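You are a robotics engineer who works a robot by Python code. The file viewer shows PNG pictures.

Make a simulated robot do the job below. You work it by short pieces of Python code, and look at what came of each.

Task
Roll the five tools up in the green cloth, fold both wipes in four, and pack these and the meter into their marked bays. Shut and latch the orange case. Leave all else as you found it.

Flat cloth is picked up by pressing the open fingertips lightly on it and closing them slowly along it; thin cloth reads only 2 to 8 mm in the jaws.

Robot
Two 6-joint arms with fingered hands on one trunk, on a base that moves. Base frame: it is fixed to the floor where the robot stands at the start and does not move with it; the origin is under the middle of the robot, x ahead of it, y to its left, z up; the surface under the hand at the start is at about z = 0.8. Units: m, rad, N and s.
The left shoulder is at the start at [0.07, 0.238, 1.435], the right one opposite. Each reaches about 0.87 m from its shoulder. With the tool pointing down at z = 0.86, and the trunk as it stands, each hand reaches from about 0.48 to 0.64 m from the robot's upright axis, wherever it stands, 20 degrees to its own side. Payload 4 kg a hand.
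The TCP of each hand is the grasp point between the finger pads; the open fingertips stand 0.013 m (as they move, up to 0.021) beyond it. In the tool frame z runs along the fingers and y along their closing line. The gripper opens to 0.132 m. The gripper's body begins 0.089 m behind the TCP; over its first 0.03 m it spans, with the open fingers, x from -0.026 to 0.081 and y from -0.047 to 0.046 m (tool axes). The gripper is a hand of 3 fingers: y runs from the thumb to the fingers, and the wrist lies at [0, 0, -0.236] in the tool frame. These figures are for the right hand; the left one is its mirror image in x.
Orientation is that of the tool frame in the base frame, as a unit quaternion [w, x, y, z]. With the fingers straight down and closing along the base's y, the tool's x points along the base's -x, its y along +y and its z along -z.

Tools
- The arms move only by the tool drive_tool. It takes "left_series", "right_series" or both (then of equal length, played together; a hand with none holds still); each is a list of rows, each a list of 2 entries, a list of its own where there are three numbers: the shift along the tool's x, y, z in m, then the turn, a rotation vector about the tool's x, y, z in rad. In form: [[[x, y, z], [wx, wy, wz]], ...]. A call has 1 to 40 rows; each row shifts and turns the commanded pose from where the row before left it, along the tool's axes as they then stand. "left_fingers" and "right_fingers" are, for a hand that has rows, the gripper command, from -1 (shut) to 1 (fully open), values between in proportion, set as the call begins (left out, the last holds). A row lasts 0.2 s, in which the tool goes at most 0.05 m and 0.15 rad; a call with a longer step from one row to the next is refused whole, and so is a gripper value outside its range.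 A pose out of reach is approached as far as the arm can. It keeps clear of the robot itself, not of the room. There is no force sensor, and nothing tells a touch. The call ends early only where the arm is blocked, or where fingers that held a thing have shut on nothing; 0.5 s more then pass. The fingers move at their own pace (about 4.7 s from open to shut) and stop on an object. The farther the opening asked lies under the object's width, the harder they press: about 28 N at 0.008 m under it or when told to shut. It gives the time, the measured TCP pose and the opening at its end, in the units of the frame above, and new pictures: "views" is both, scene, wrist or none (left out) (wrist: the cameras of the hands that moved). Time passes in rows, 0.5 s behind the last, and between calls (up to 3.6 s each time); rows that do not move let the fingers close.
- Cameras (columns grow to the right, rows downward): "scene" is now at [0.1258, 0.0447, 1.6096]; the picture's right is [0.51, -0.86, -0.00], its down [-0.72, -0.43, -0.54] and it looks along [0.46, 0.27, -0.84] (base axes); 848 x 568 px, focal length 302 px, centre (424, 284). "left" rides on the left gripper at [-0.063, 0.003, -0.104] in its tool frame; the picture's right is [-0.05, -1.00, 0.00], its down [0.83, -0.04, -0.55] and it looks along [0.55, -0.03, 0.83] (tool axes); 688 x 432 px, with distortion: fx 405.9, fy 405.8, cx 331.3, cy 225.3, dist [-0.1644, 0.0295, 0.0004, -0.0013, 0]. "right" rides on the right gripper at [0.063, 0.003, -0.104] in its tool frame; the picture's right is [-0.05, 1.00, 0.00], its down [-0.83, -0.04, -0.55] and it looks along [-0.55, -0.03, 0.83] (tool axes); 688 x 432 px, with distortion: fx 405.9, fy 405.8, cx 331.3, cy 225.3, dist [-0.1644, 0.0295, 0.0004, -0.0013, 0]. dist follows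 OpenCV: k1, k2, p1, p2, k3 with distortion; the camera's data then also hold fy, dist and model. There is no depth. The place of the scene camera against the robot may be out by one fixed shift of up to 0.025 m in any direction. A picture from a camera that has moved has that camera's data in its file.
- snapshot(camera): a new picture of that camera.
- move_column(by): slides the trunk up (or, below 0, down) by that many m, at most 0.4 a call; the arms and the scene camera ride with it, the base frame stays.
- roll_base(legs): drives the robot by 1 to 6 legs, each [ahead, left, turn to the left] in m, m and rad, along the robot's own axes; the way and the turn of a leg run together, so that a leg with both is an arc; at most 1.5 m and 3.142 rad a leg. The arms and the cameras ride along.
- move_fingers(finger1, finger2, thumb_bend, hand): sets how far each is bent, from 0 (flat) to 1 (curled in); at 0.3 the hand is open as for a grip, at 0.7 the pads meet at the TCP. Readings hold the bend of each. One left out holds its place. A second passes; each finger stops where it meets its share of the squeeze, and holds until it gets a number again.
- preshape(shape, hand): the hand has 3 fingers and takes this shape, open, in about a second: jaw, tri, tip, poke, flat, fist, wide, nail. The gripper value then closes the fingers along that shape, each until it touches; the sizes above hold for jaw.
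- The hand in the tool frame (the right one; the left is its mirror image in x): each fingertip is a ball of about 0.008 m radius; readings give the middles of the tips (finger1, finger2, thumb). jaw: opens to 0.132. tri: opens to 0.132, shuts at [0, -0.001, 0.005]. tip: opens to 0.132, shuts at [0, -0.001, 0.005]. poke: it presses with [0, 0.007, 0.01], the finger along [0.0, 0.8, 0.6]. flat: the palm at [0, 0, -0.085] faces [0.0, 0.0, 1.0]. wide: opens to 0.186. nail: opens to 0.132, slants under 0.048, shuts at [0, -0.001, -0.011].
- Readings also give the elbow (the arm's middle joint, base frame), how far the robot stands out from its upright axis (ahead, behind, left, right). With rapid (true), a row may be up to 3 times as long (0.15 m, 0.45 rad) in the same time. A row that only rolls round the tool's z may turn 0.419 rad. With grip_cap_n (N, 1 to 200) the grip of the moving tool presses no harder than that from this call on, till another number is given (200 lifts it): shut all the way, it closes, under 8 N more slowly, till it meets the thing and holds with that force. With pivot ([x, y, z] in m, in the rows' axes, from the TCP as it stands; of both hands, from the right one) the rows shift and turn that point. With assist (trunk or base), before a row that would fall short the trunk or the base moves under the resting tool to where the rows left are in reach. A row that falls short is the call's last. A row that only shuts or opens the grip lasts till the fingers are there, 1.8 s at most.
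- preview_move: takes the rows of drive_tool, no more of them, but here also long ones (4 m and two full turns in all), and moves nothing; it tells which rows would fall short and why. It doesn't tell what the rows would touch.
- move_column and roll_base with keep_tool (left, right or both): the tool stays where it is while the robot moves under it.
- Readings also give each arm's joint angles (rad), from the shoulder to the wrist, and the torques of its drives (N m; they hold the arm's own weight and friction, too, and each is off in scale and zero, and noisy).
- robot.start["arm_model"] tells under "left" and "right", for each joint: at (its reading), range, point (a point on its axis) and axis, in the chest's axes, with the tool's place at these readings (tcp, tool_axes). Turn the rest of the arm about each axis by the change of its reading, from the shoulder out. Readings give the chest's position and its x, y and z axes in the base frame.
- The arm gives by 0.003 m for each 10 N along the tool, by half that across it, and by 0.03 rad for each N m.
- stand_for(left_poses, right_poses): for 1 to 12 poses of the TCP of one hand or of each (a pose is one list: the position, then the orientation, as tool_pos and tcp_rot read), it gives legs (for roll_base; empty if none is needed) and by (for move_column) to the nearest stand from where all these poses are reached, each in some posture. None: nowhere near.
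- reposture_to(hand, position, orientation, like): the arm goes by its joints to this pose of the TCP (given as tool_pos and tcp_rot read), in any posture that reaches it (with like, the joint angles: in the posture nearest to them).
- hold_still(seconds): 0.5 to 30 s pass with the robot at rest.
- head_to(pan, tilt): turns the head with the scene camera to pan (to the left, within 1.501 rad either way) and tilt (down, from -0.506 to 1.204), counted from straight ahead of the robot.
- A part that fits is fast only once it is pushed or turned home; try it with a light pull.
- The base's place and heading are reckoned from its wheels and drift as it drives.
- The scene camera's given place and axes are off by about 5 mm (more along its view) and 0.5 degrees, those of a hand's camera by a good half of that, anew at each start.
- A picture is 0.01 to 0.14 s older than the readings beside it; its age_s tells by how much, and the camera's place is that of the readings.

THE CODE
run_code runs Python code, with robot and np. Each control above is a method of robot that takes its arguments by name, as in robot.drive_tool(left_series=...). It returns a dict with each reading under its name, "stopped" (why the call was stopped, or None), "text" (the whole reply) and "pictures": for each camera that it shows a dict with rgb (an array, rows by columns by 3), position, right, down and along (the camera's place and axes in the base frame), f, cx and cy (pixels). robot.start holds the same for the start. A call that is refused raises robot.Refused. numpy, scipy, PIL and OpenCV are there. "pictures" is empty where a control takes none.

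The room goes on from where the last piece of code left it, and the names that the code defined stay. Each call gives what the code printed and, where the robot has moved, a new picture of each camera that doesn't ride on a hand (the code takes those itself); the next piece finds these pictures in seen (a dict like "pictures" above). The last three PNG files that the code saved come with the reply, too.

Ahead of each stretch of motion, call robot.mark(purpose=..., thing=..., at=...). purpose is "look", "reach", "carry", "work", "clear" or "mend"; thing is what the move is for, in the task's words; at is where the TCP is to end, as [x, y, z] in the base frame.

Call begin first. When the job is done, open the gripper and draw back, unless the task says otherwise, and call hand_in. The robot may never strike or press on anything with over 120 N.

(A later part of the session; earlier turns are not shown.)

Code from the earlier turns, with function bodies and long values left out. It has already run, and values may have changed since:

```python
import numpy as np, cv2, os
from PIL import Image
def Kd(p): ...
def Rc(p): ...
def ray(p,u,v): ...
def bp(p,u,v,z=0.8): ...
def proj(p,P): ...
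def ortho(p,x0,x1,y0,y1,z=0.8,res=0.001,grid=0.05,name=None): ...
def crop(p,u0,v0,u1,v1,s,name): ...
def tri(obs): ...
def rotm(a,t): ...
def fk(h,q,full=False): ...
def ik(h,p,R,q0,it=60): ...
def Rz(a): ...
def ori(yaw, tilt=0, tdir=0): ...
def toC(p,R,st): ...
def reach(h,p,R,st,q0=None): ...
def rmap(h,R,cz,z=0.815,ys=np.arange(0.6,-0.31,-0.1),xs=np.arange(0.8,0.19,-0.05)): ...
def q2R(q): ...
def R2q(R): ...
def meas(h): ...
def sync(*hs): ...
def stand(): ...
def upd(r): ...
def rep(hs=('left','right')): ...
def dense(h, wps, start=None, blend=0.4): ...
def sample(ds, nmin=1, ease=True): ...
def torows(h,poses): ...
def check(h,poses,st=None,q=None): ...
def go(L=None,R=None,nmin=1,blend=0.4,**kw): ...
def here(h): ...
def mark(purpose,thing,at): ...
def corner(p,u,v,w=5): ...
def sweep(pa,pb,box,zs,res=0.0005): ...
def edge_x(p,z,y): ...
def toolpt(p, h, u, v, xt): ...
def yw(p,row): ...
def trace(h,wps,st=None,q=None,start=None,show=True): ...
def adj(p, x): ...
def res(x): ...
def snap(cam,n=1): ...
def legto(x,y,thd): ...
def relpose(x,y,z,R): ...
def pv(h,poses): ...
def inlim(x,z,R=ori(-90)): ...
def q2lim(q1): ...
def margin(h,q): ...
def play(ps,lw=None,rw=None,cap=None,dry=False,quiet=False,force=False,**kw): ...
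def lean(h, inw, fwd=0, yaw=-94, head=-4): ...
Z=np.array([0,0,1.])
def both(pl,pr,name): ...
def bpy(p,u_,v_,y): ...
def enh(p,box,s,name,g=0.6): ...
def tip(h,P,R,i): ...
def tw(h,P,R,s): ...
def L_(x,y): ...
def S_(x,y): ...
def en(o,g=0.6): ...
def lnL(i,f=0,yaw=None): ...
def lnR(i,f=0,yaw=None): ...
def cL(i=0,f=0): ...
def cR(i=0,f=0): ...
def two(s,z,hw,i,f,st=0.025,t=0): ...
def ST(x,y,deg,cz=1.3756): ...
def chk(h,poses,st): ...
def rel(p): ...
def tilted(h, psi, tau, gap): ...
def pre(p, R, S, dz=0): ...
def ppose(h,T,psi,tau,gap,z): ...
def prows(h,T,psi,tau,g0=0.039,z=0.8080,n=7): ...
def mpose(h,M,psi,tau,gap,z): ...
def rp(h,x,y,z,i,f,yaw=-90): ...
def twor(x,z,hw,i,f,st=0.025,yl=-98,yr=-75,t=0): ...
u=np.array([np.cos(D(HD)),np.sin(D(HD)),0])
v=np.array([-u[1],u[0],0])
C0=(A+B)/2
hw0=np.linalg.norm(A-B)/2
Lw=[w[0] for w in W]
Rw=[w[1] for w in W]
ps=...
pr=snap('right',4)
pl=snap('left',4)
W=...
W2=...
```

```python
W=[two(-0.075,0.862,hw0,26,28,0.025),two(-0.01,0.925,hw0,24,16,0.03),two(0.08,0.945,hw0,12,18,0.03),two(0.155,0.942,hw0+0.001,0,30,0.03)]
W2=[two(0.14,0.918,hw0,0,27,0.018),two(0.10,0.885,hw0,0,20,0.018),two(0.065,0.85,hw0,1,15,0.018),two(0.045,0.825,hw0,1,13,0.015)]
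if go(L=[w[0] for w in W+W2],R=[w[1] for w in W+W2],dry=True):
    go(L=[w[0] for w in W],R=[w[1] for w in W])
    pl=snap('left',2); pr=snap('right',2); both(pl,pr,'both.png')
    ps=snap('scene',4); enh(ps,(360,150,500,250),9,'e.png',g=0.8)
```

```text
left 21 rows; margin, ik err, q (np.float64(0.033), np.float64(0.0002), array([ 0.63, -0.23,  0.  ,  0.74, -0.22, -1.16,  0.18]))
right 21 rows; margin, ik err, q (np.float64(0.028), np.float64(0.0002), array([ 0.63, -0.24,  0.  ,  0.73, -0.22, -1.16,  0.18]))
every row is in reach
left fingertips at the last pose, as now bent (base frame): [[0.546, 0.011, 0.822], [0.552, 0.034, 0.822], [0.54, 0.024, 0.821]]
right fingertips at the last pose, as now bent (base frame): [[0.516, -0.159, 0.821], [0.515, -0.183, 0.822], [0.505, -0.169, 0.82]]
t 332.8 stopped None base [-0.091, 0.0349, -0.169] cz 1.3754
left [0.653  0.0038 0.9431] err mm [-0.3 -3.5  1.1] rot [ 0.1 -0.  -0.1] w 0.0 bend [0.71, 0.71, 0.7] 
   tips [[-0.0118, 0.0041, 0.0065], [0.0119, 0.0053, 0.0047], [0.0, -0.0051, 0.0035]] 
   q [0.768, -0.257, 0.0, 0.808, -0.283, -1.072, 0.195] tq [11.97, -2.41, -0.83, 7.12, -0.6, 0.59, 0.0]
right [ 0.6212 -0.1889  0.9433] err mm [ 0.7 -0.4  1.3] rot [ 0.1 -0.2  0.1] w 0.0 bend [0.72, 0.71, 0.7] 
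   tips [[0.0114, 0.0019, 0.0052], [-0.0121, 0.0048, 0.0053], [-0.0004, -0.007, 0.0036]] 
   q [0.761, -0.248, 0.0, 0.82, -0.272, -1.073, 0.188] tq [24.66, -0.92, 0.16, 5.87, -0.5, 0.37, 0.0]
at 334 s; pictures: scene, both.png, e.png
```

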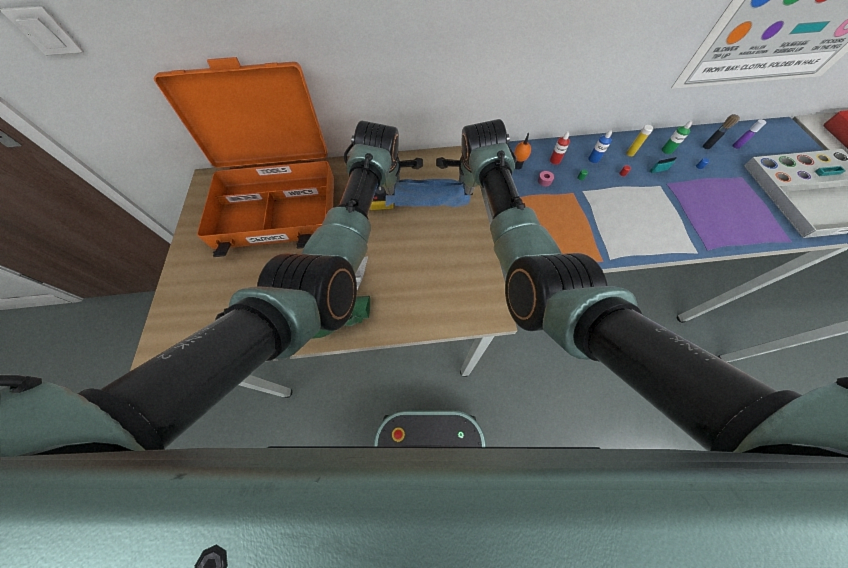

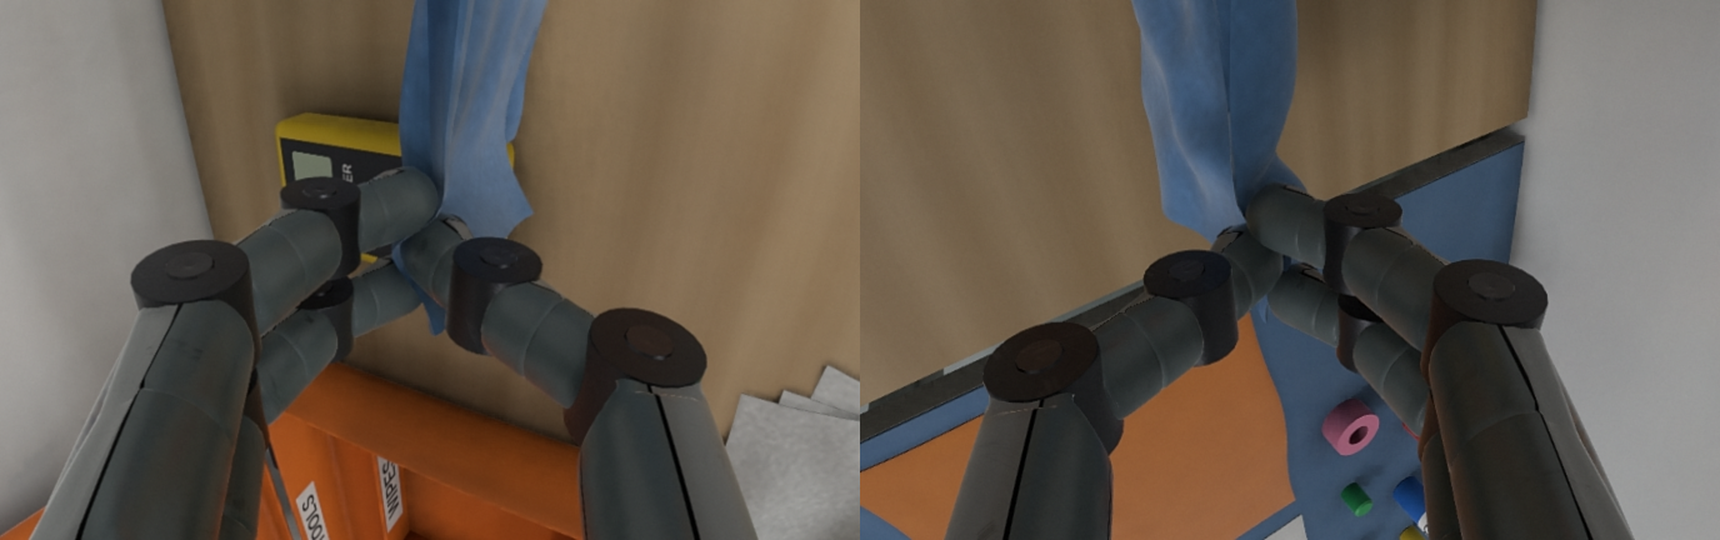

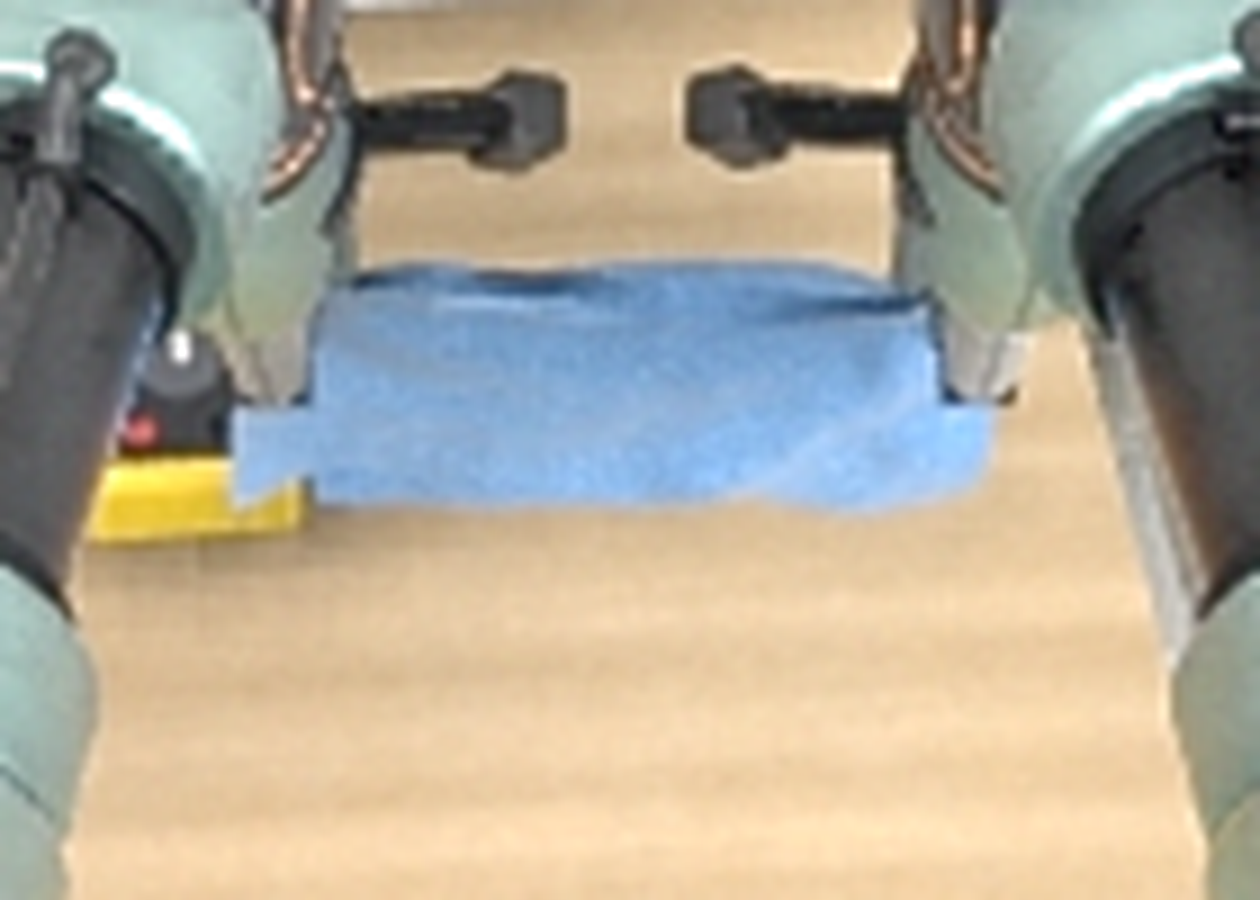

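```python
W2=[two(0.135,0.918,hw0,0,26,0.018),two(0.098,0.885,hw0,0,19,0.018),two(0.062,0.85,hw0,1,14,0.018),two(0.035,0.823,hw0,3,14,0.015)]
if go(L=[w[0] for w in W2],R=[w[1] for w in W2],dry=True):
    go(L=[w[0] for w in W2],R=[w[1] for w in W2])
    pl=snap('left',2); pr=snap('right',2); both(pl,pr,'both.png')
    ps=snap('scene',4); ortho(ps,0.46,0.70,-0.26,0.10,z=0.803,res=0.00025,grid=0.02,name='o.png')
```

```text
left 11 rows; margin, ik err, q (np.float64(0.006), np.float64(0.0002), array([ 0.53, -0.23,  0.  ,  0.89, -0.18, -1.19,  0.14]))
right 11 rows; margin, ik err, q (np.float64(0.002), np.float64(0.0002), array([ 0.54, -0.24,  0.  ,  0.88, -0.19, -1.18,  0.14]))
left hand would fall short: row 11 (row 11: the arm would meet the robot's body; short by 0.007 m and 0.0 rad; the last pose is in reach with the trunk moved by 0.05 m; with assist the robot looks for a place from which the rows are in reach)
left fingertips at the last pose, as now bent (base frame): [[0.537, 0.012, 0.82], [0.542, 0.035, 0.82], [0.53, 0.025, 0.819]]
right fingertips at the last pose, as now bent (base frame): [[0.506, -0.157, 0.82], [0.505, -0.181, 0.819], [0.496, -0.167, 0.818]]
at 334 s; pictures: scene
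```

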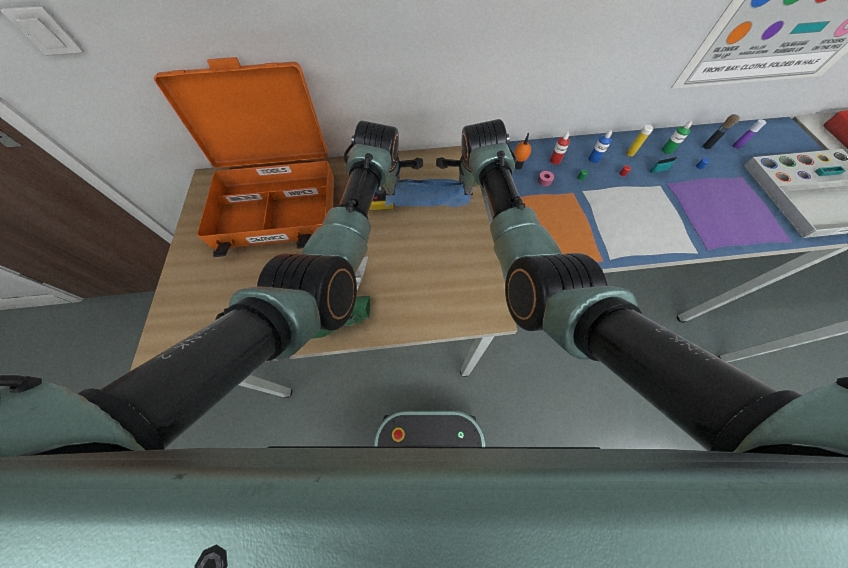

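```python
W2=[two(0.135,0.918,hw0,0,26,0.018),two(0.098,0.885,hw0,0,19,0.018),two(0.063,0.85,hw0,1.5,14,0.018),two(0.038,0.823,hw0,5.5,15,0.015)]
if go(L=[w[0] for w in W2],R=[w[1] for w in W2],dry=True):
    go(L=[w[0] for w in W2],R=[w[1] for w in W2])
    pl=snap('left',2); pr=snap('right',2); both(pl,pr,'both.png')
    ps=snap('scene',4); ortho(ps,0.46,0.70,-0.26,0.10,z=0.803,res=0.00025,grid=0.02,name='o.png')
```

```text
left 11 rows; margin, ik err, q (np.float64(0.021), np.float64(0.0002), array([ 0.52, -0.21,  0.  ,  0.91, -0.12, -1.17,  0.11]))
right 11 rows; margin, ik err, q (np.float64(0.017), np.float64(0.0002), array([ 0.53, -0.22,  0.  ,  0.9 , -0.13, -1.17,  0.11]))
every row is in reach
left fingertips at the last pose, as now bent (base frame): [[0.54, 0.011, 0.82], [0.545, 0.034, 0.819], [0.533, 0.024, 0.819]]
right fingertips at the last pose, as now bent (base frame): [[0.509, -0.157, 0.82], [0.509, -0.181, 0.819], [0.499, -0.168, 0.818]]
t 336.7 stopped None base [-0.0911, 0.0349, -0.169] cz 1.3754
left [0.5371 0.0237 0.8233] err mm [-0.6 -1.9  0.3] rot [ 0.  -0.1 -0. ] w 0.0 bend [0.71, 0.71, 0.7] 
   tips [[-0.0118, 0.0041, 0.0065], [0.0119, 0.0053, 0.0047], [-0.0005, -0.0036, 0.004]] 
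   q [0.522, -0.223, 0.0, 0.915, -0.131, -1.173, 0.108] tq [10.47, -3.95, -0.75, 6.08, -0.25, 0.3, 0.0]
right [ 0.5043 -0.1696  0.8235] err mm [-1.  -1.4  0.5] rot [ 0.  -0.2 -0.1] w 0.0 bend [0.72, 0.71, 0.7] 
   tips [[0.0114, 0.0019, 0.0052], [-0.0121, 0.0048, 0.0053], [-0.0004, -0.007, 0.0036]] 
   q [0.515, -0.216, 0.0, 0.927, -0.122, -1.178, 0.101] tq [21.88, -1.07, 0.15, 5.13, -0.19, 0.14, -0.01]
at 337 s; pictures: scene, both.png, o.png
```

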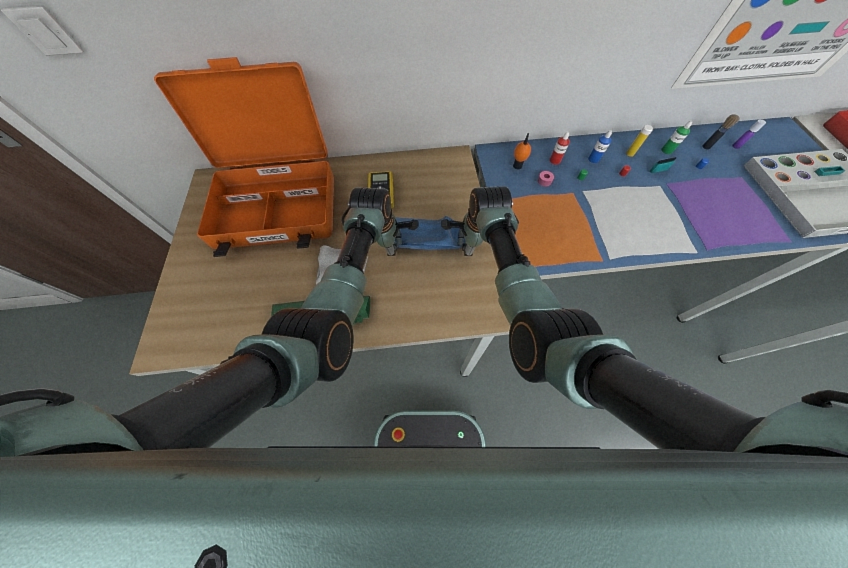

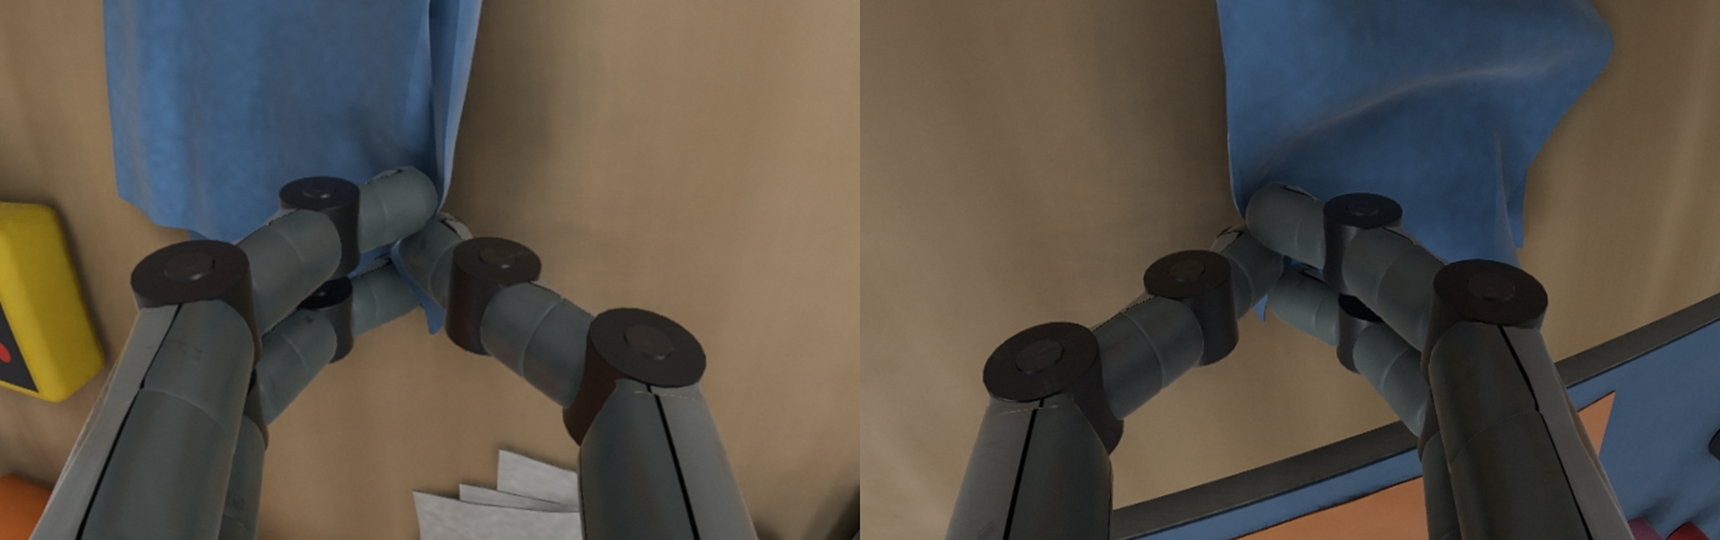

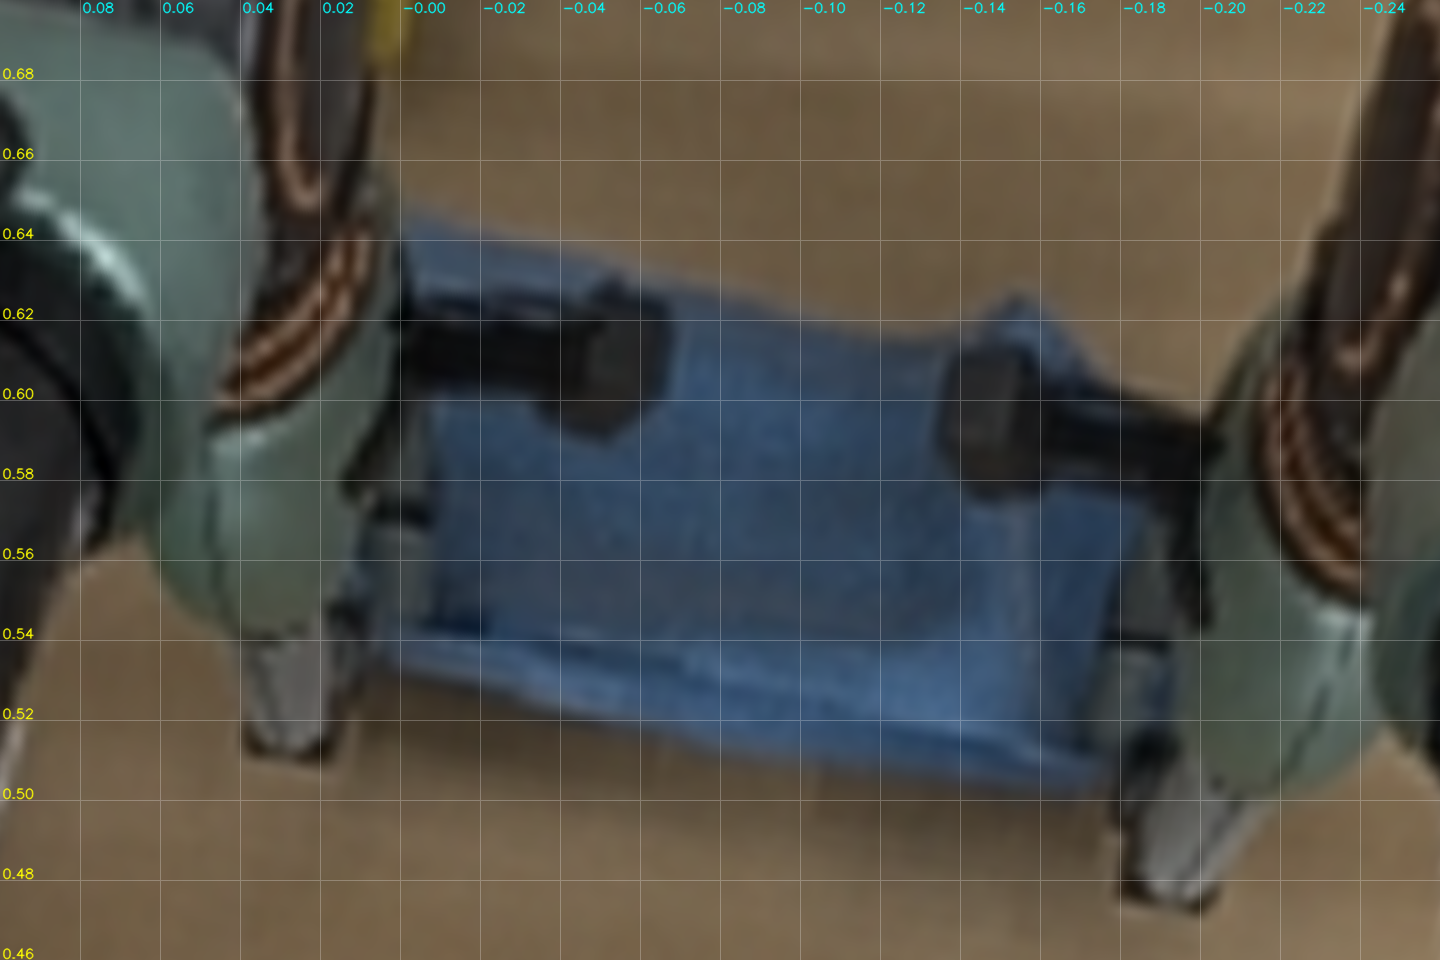

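```python
mark('clear','blue wipe',C0+v*(hw0+0.06)+Z*0.91)
w=two(0.035,0.825,hw0,6.5,15,0.001)
go(L=[w[0]],R=[w[1]],lw=0.024,rw=0.024,nmin=4,quiet=True)
W=[two(0.018,0.843,hw0+0.004,11,17,0.008),two(0.01,0.905,hw0+0.06,10,10,0.03)]
go(L=[w[0] for w in W],R=[w[1] for w in W],lw=0.05,rw=0.04)
pl=snap('left',2); pr=snap('right',2); both(pl,pr,'both.png')
ps=snap('scene',4); ortho(ps,0.46,0.70,-0.26,0.10,z=0.803,res=0.00025,grid=0.02,name='o.png')
```

```text
left 7 rows; margin, ik err, q (np.float64(0.005), np.float64(0.0001), array([ 0.45, -0.08,  0.  ,  1.31,  0.09, -1.59,  0.03]))
right 7 rows; margin, ik err, q (np.float64(-0.001), np.float64(0.0), array([ 0.46, -0.09,  0.  ,  1.31,  0.08, -1.59,  0.02]))
left hand would fall short: row 3 (row 3: the arm would meet the robot's body; short by 0.008 m and 0.035 rad; another posture of the arm reaches the last pose; with assist the robot looks for a place from which the rows are in reach)
left fingertips at the last pose, as now bent (base frame): [[0.537, 0.072, 0.907], [0.543, 0.095, 0.902], [0.499, 0.091, 0.898]]
right fingertips at the last pose, as now bent (base frame): [[0.489, -0.215, 0.906], [0.487, -0.238, 0.901], [0.446, -0.22, 0.898]]
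Traceback (most recent call last):
  File "code147", line 6, in <module>
    go(L=[w[0] for w in W],R=[w[1] for w in W],lw=0.05,rw=0.04)
    ~~^^^^^^^^^^^^^^^^^^^^^^^^^^^^^^^^^^^^^^^^^^^^^^^^^^^^^^^^^
  File "code7", line 81, in go
    return play(sample(ds,nmin),**kw)
  File "code50", line 12, in play
    if not ok and not force: raise RuntimeError('not reachable')
                             ^^^^^^^^^^^^^^^^^^^^^^^^^^^^^^^^^^^
RuntimeError: not reachable
at 338 s; pictures: scene
```

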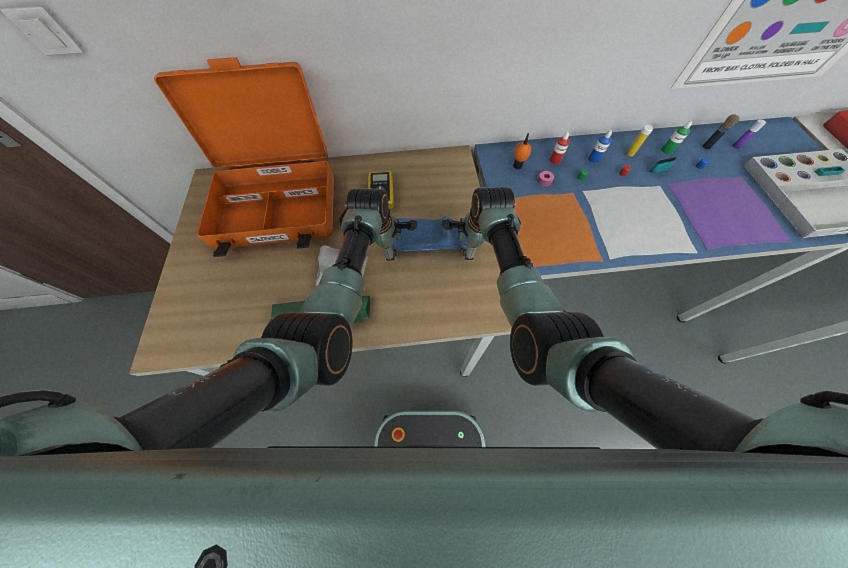

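```python
W=[two(0.02,0.843,hw0+0.007,15,15,0.008),two(0.01,0.905,hw0+0.06,10,10,0.03)]
go(L=[w[0] for w in W],R=[w[1] for w in W],lw=0.05,rw=0.04)
pl=snap('left',2); pr=snap('right',2); both(pl,pr,'both.png')
ps=snap('scene',4); ortho(ps,0.46,0.70,-0.26,0.10,z=0.803,res=0.00025,grid=0.02,name='o.png')
```

```text
t 339.8 stopped None base [-0.0911, 0.0349, -0.169] cz 1.3754
left [0.5192 0.0882 0.906 ] err mm [-0.8 -1.2  1. ] rot [-0.2  0.3  0. ] w 0.049 bend [0.55, 0.55, 0.55] 
   tips [[-0.0121, 0.033, 0.0048], [0.0121, 0.0336, 0.0057], [-0.0002, -0.0335, 0.004]] 
   q [0.452, -0.093, 0.0, 1.325, 0.087, -1.599, 0.028] tq [10.18, -2.74, -0.87, 6.18, 0.14, 0.36, 0.02]
right [ 0.4663 -0.2241  0.9056] err mm [-1.4 -1.4  0.6] rot [ 0.4 -0.2  0.2] w 0.04 bend [0.58, 0.58, 0.58] 
   tips [[0.0121, 0.0273, 0.0049], [-0.012, 0.0282, 0.0055], [0.0005, -0.0291, 0.0033]] 
   q [0.443, -0.082, 0.0, 1.335, 0.103, -1.595, 0.023] tq [21.03, -1.16, 0.02, 5.13, 0.14, 0.21, 0.02]
at 340 s; pictures: scene, both.png, o.png
```

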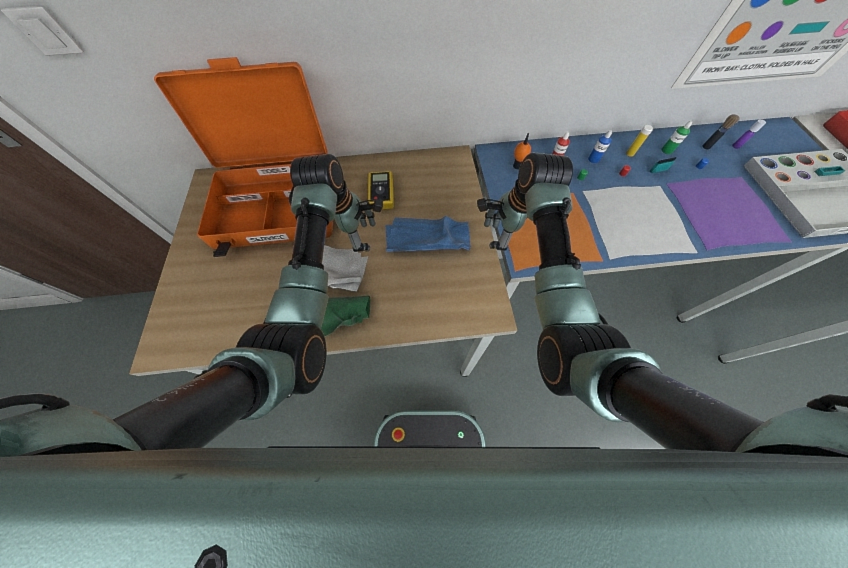

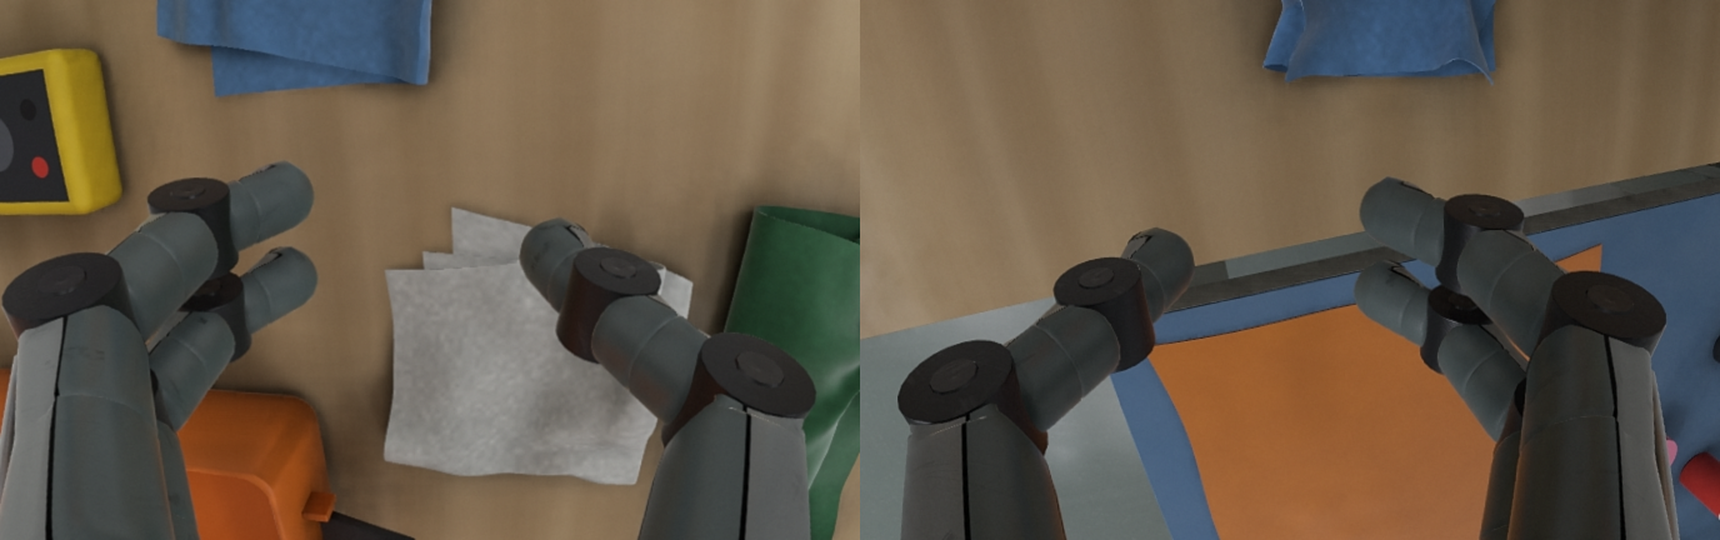

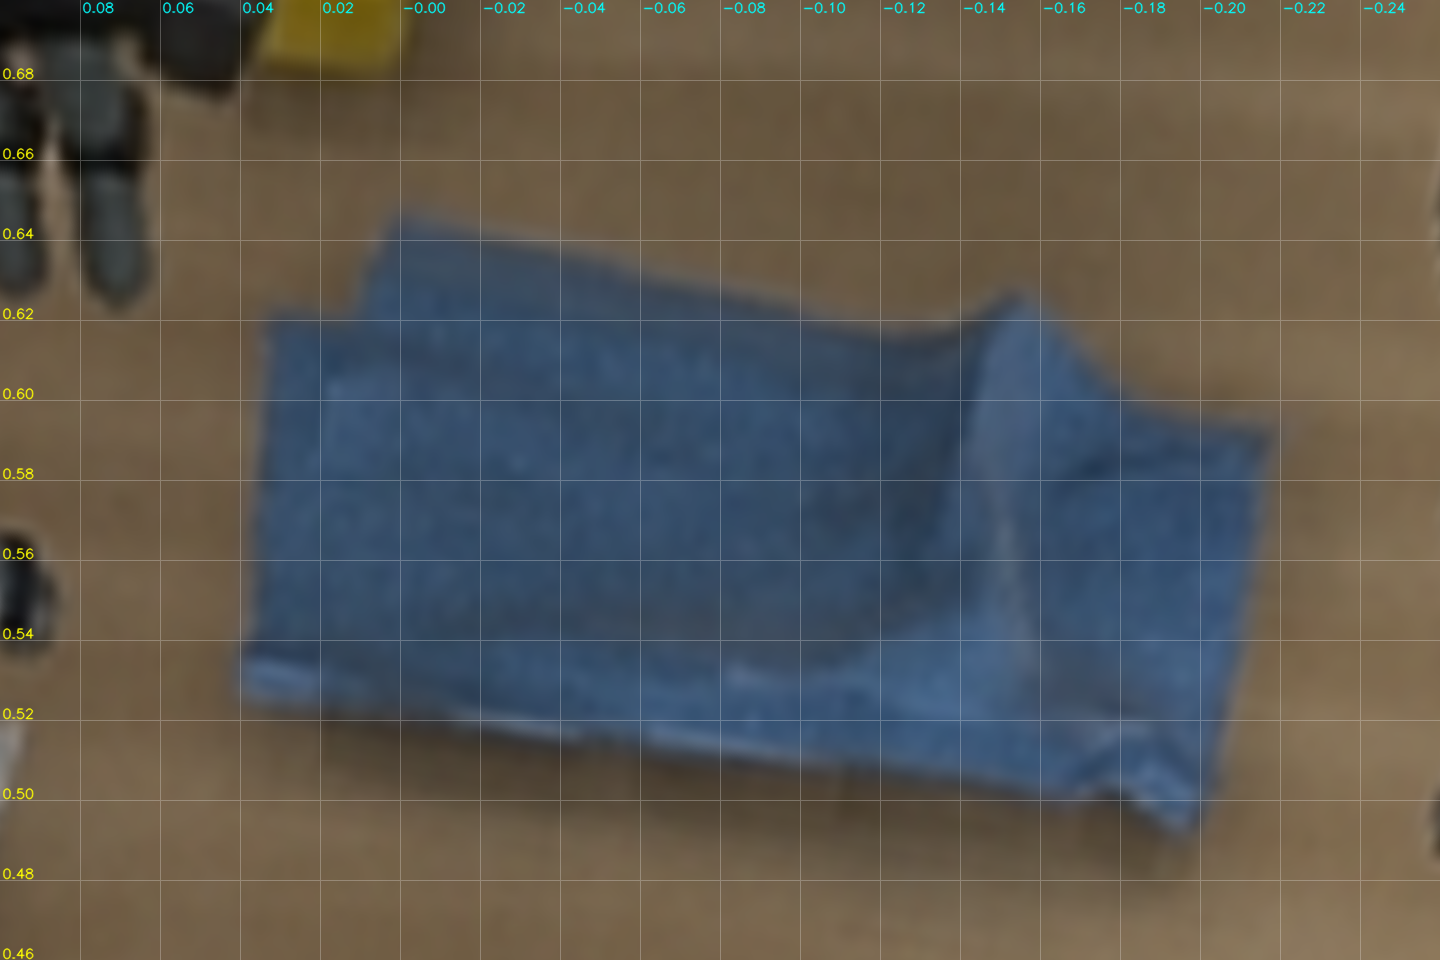

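```python
S4=(0.0,-0.02,-22)
print(chk('left',[([0.648,-0.02,0.826],lnL(18,0)),([0.644,0.012,0.826],lnL(18,0)),([0.563,-0.078,0.8135],lnL(0)),([0.57,-0.06,0.94],lnL(8))],ST(*S4)))
S4=(0.015,-0.015,-23)
print(chk('left',[([0.648,-0.02,0.826],lnL(18,0)),([0.644,0.012,0.826],lnL(18,0)),([0.563,-0.078,0.8135],lnL(0)),([0.57,-0.06,0.94],lnL(8))],ST(*S4)))
```

```text
([(0.0, 0.4), (0.0, 0.43), (0.0, 0.04), (0.0, 0.11)], array([ 0.41, -0.08,  0.  ,  1.5 ,  0.06, -1.88,  1.84]))
([(0.0, 0.38), (0.0, 0.42), (0.0, 0.0), (0.0, 0.09)], array([ 0.37, -0.09,  0.  ,  1.57,  0.05, -1.9 ,  1.86]))
at 340 s; pictures: none, as the robot has not moved
```

```python
p=snap('scene',200)
print(p['position'])
```

```text
[0.0363 0.0105 1.5419]
at 340 s; pictures: none, as the robot has not moved
```

```python
Image.fromarray(p['rgb']).resize((1696,1136),Image.LANCZOS).save('s.png')
ortho(p,0.25,0.95,-0.3,0.65,z=0.803,res=0.0008,name='o.png')
pl=snap('left',200);pr=snap('right',200); both(pl,pr,'h.png')
rep()
```

```text
t 339.8 stopped None base [-0.0911, 0.0349, -0.169] cz 1.3754
left [0.5192 0.0882 0.906 ] err mm [-0.8 -1.2  1. ] rot [-0.2  0.3  0. ] w 0.049 bend [0.55, 0.55, 0.55] 
   tips [[-0.0121, 0.033, 0.0048], [0.0121, 0.0336, 0.0057], [-0.0002, -0.0335, 0.004]] 
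   q [0.452, -0.093, 0.0, 1.325, 0.087, -1.599, 0.028] tq [10.18, -2.74, -0.87, 6.18, 0.14, 0.36, 0.02]
right [ 0.4663 -0.2241  0.9056] err mm [-1.4 -1.4  0.6] rot [ 0.4 -0.2  0.2] w 0.04 bend [0.58, 0.58, 0.58] 
   tips [[0.0121, 0.0273, 0.0049], [-0.012, 0.0282, 0.0055], [0.0005, -0.0291, 0.0033]] 
   q [0.443, -0.082, 0.0, 1.335, 0.103, -1.595, 0.023] tq [21.03, -1.16, 0.02, 5.13, 0.14, 0.21, 0.02]
at 340 s; pictures: s.png, o.png, h.png
```

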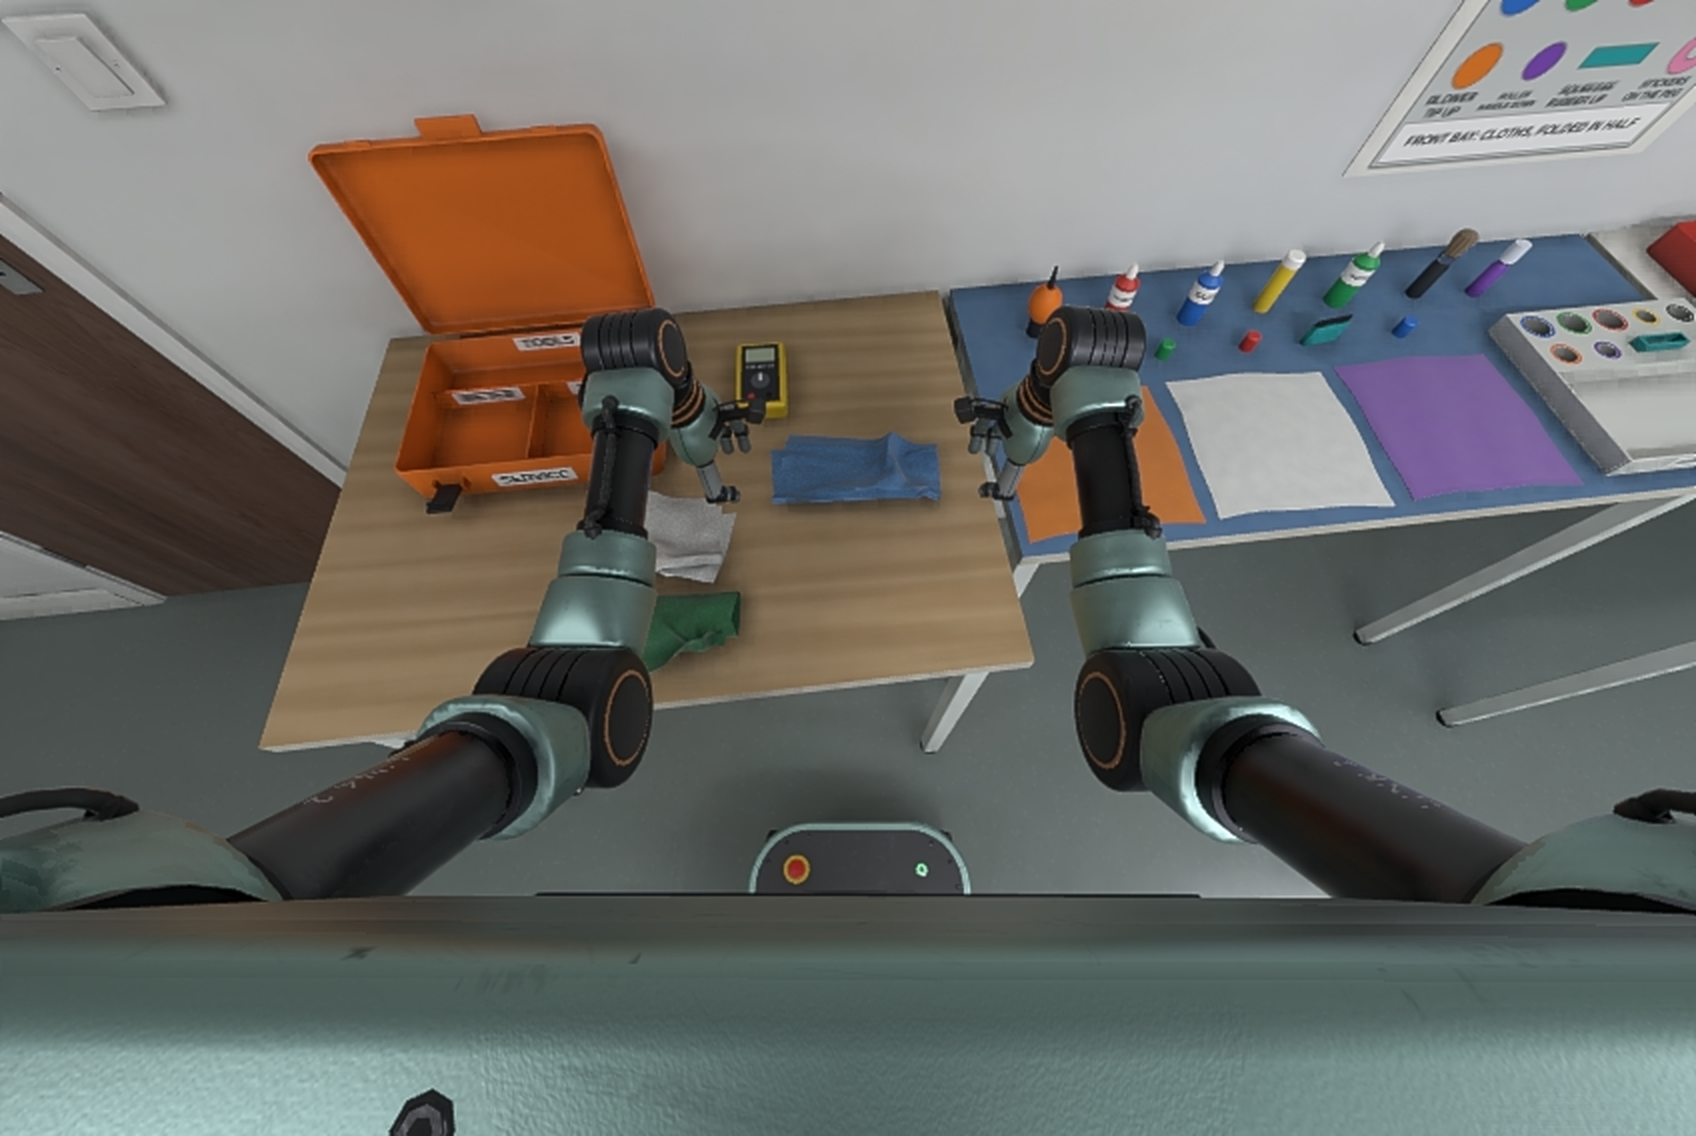

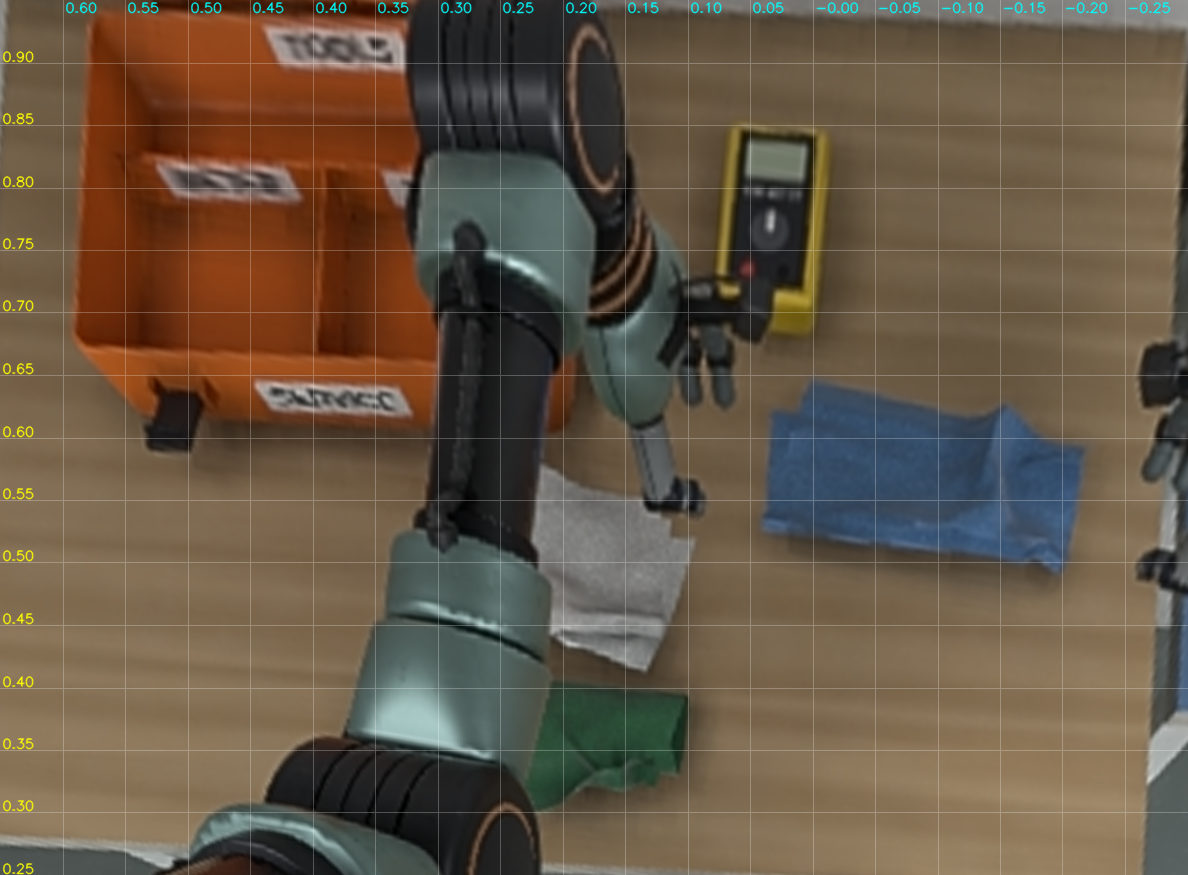

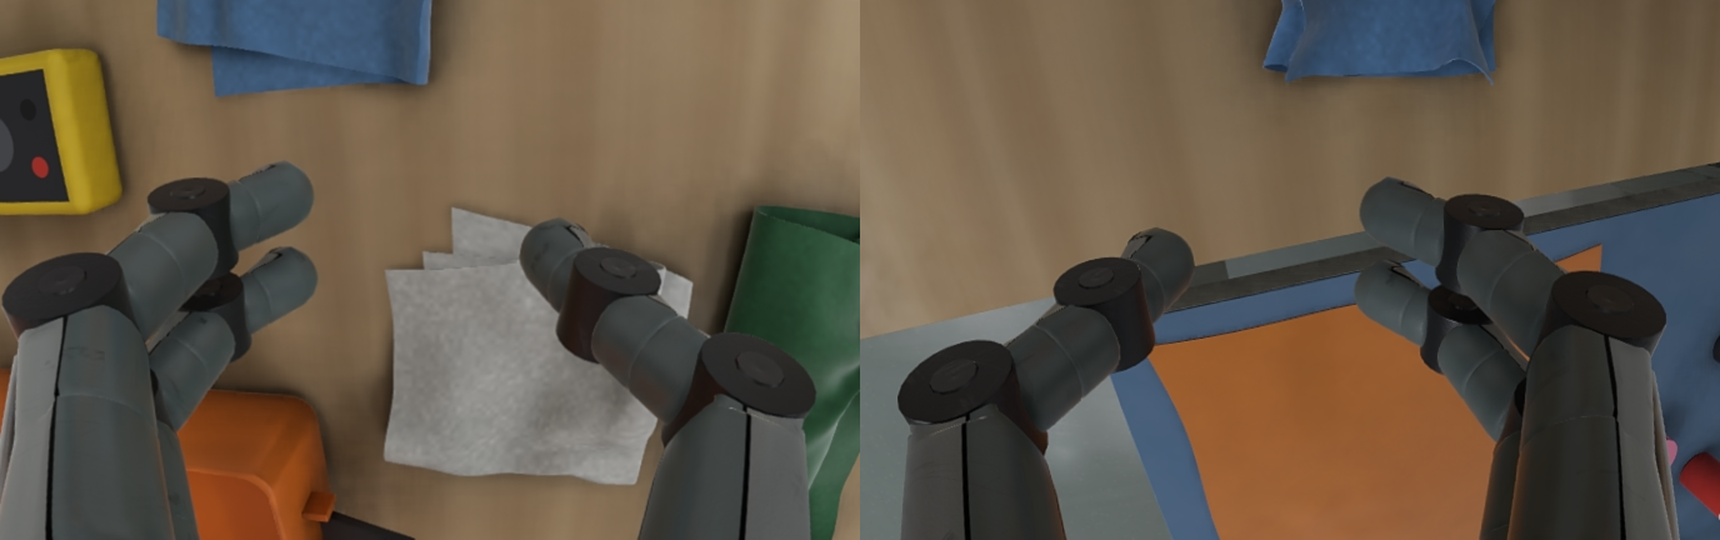

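```python
S4=(0.0,-0.02,-22)
mark('reach','blue wipe',(0.607,-0.098,0.906))
r=upd(robot.roll_base(legs=[legto(*S4)])); sync(); rep()
p=snap('scene',201); pl=snap('left',201)
a=ortho(p,0.4,0.85,-0.3,0.2,z=0.803,res=0.0007)
b=ortho(pl,0.4,0.85,-0.3,0.2,z=0.803,res=0.0007)
Image.fromarray(np.hstack([a,b])).save('o.png')
Image.fromarray(pl['rgb']).resize((1376,864),Image.LANCZOS).save('h.png')
```

```text
t 341.6 stopped None base [-0.0009, -0.0191, -0.378] cz 1.3754
left [ 0.6107 -0.0981  0.9054] err mm [0. 0. 0.] rot [0. 0. 0.] w 0.049 bend [0.55, 0.55, 0.55] 
   tips [[-0.0121, 0.033, 0.0048], [0.0121, 0.0336, 0.0057], [-0.0002, -0.0335, 0.004]] 
   q [0.45, -0.094, 0.0, 1.326, 0.082, -1.599, 0.028] tq [9.44, -2.77, -0.88, 6.74, 0.15, 0.18, 0.0]
right [ 0.4927 -0.3922  0.9053] err mm [0. 0. 0.] rot [0. 0. 0.] w 0.04 bend [0.58, 0.58, 0.58] 
   tips [[0.0121, 0.0273, 0.0049], [-0.012, 0.0282, 0.0055], [0.0005, -0.0291, 0.0033]] 
   q [0.447, -0.084, 0.0, 1.332, 0.096, -1.599, 0.023] tq [19.66, -1.16, 0.05, 5.6, 0.14, 0.1, -0.06]
at 342 s; pictures: scene, o.png, h.png
```

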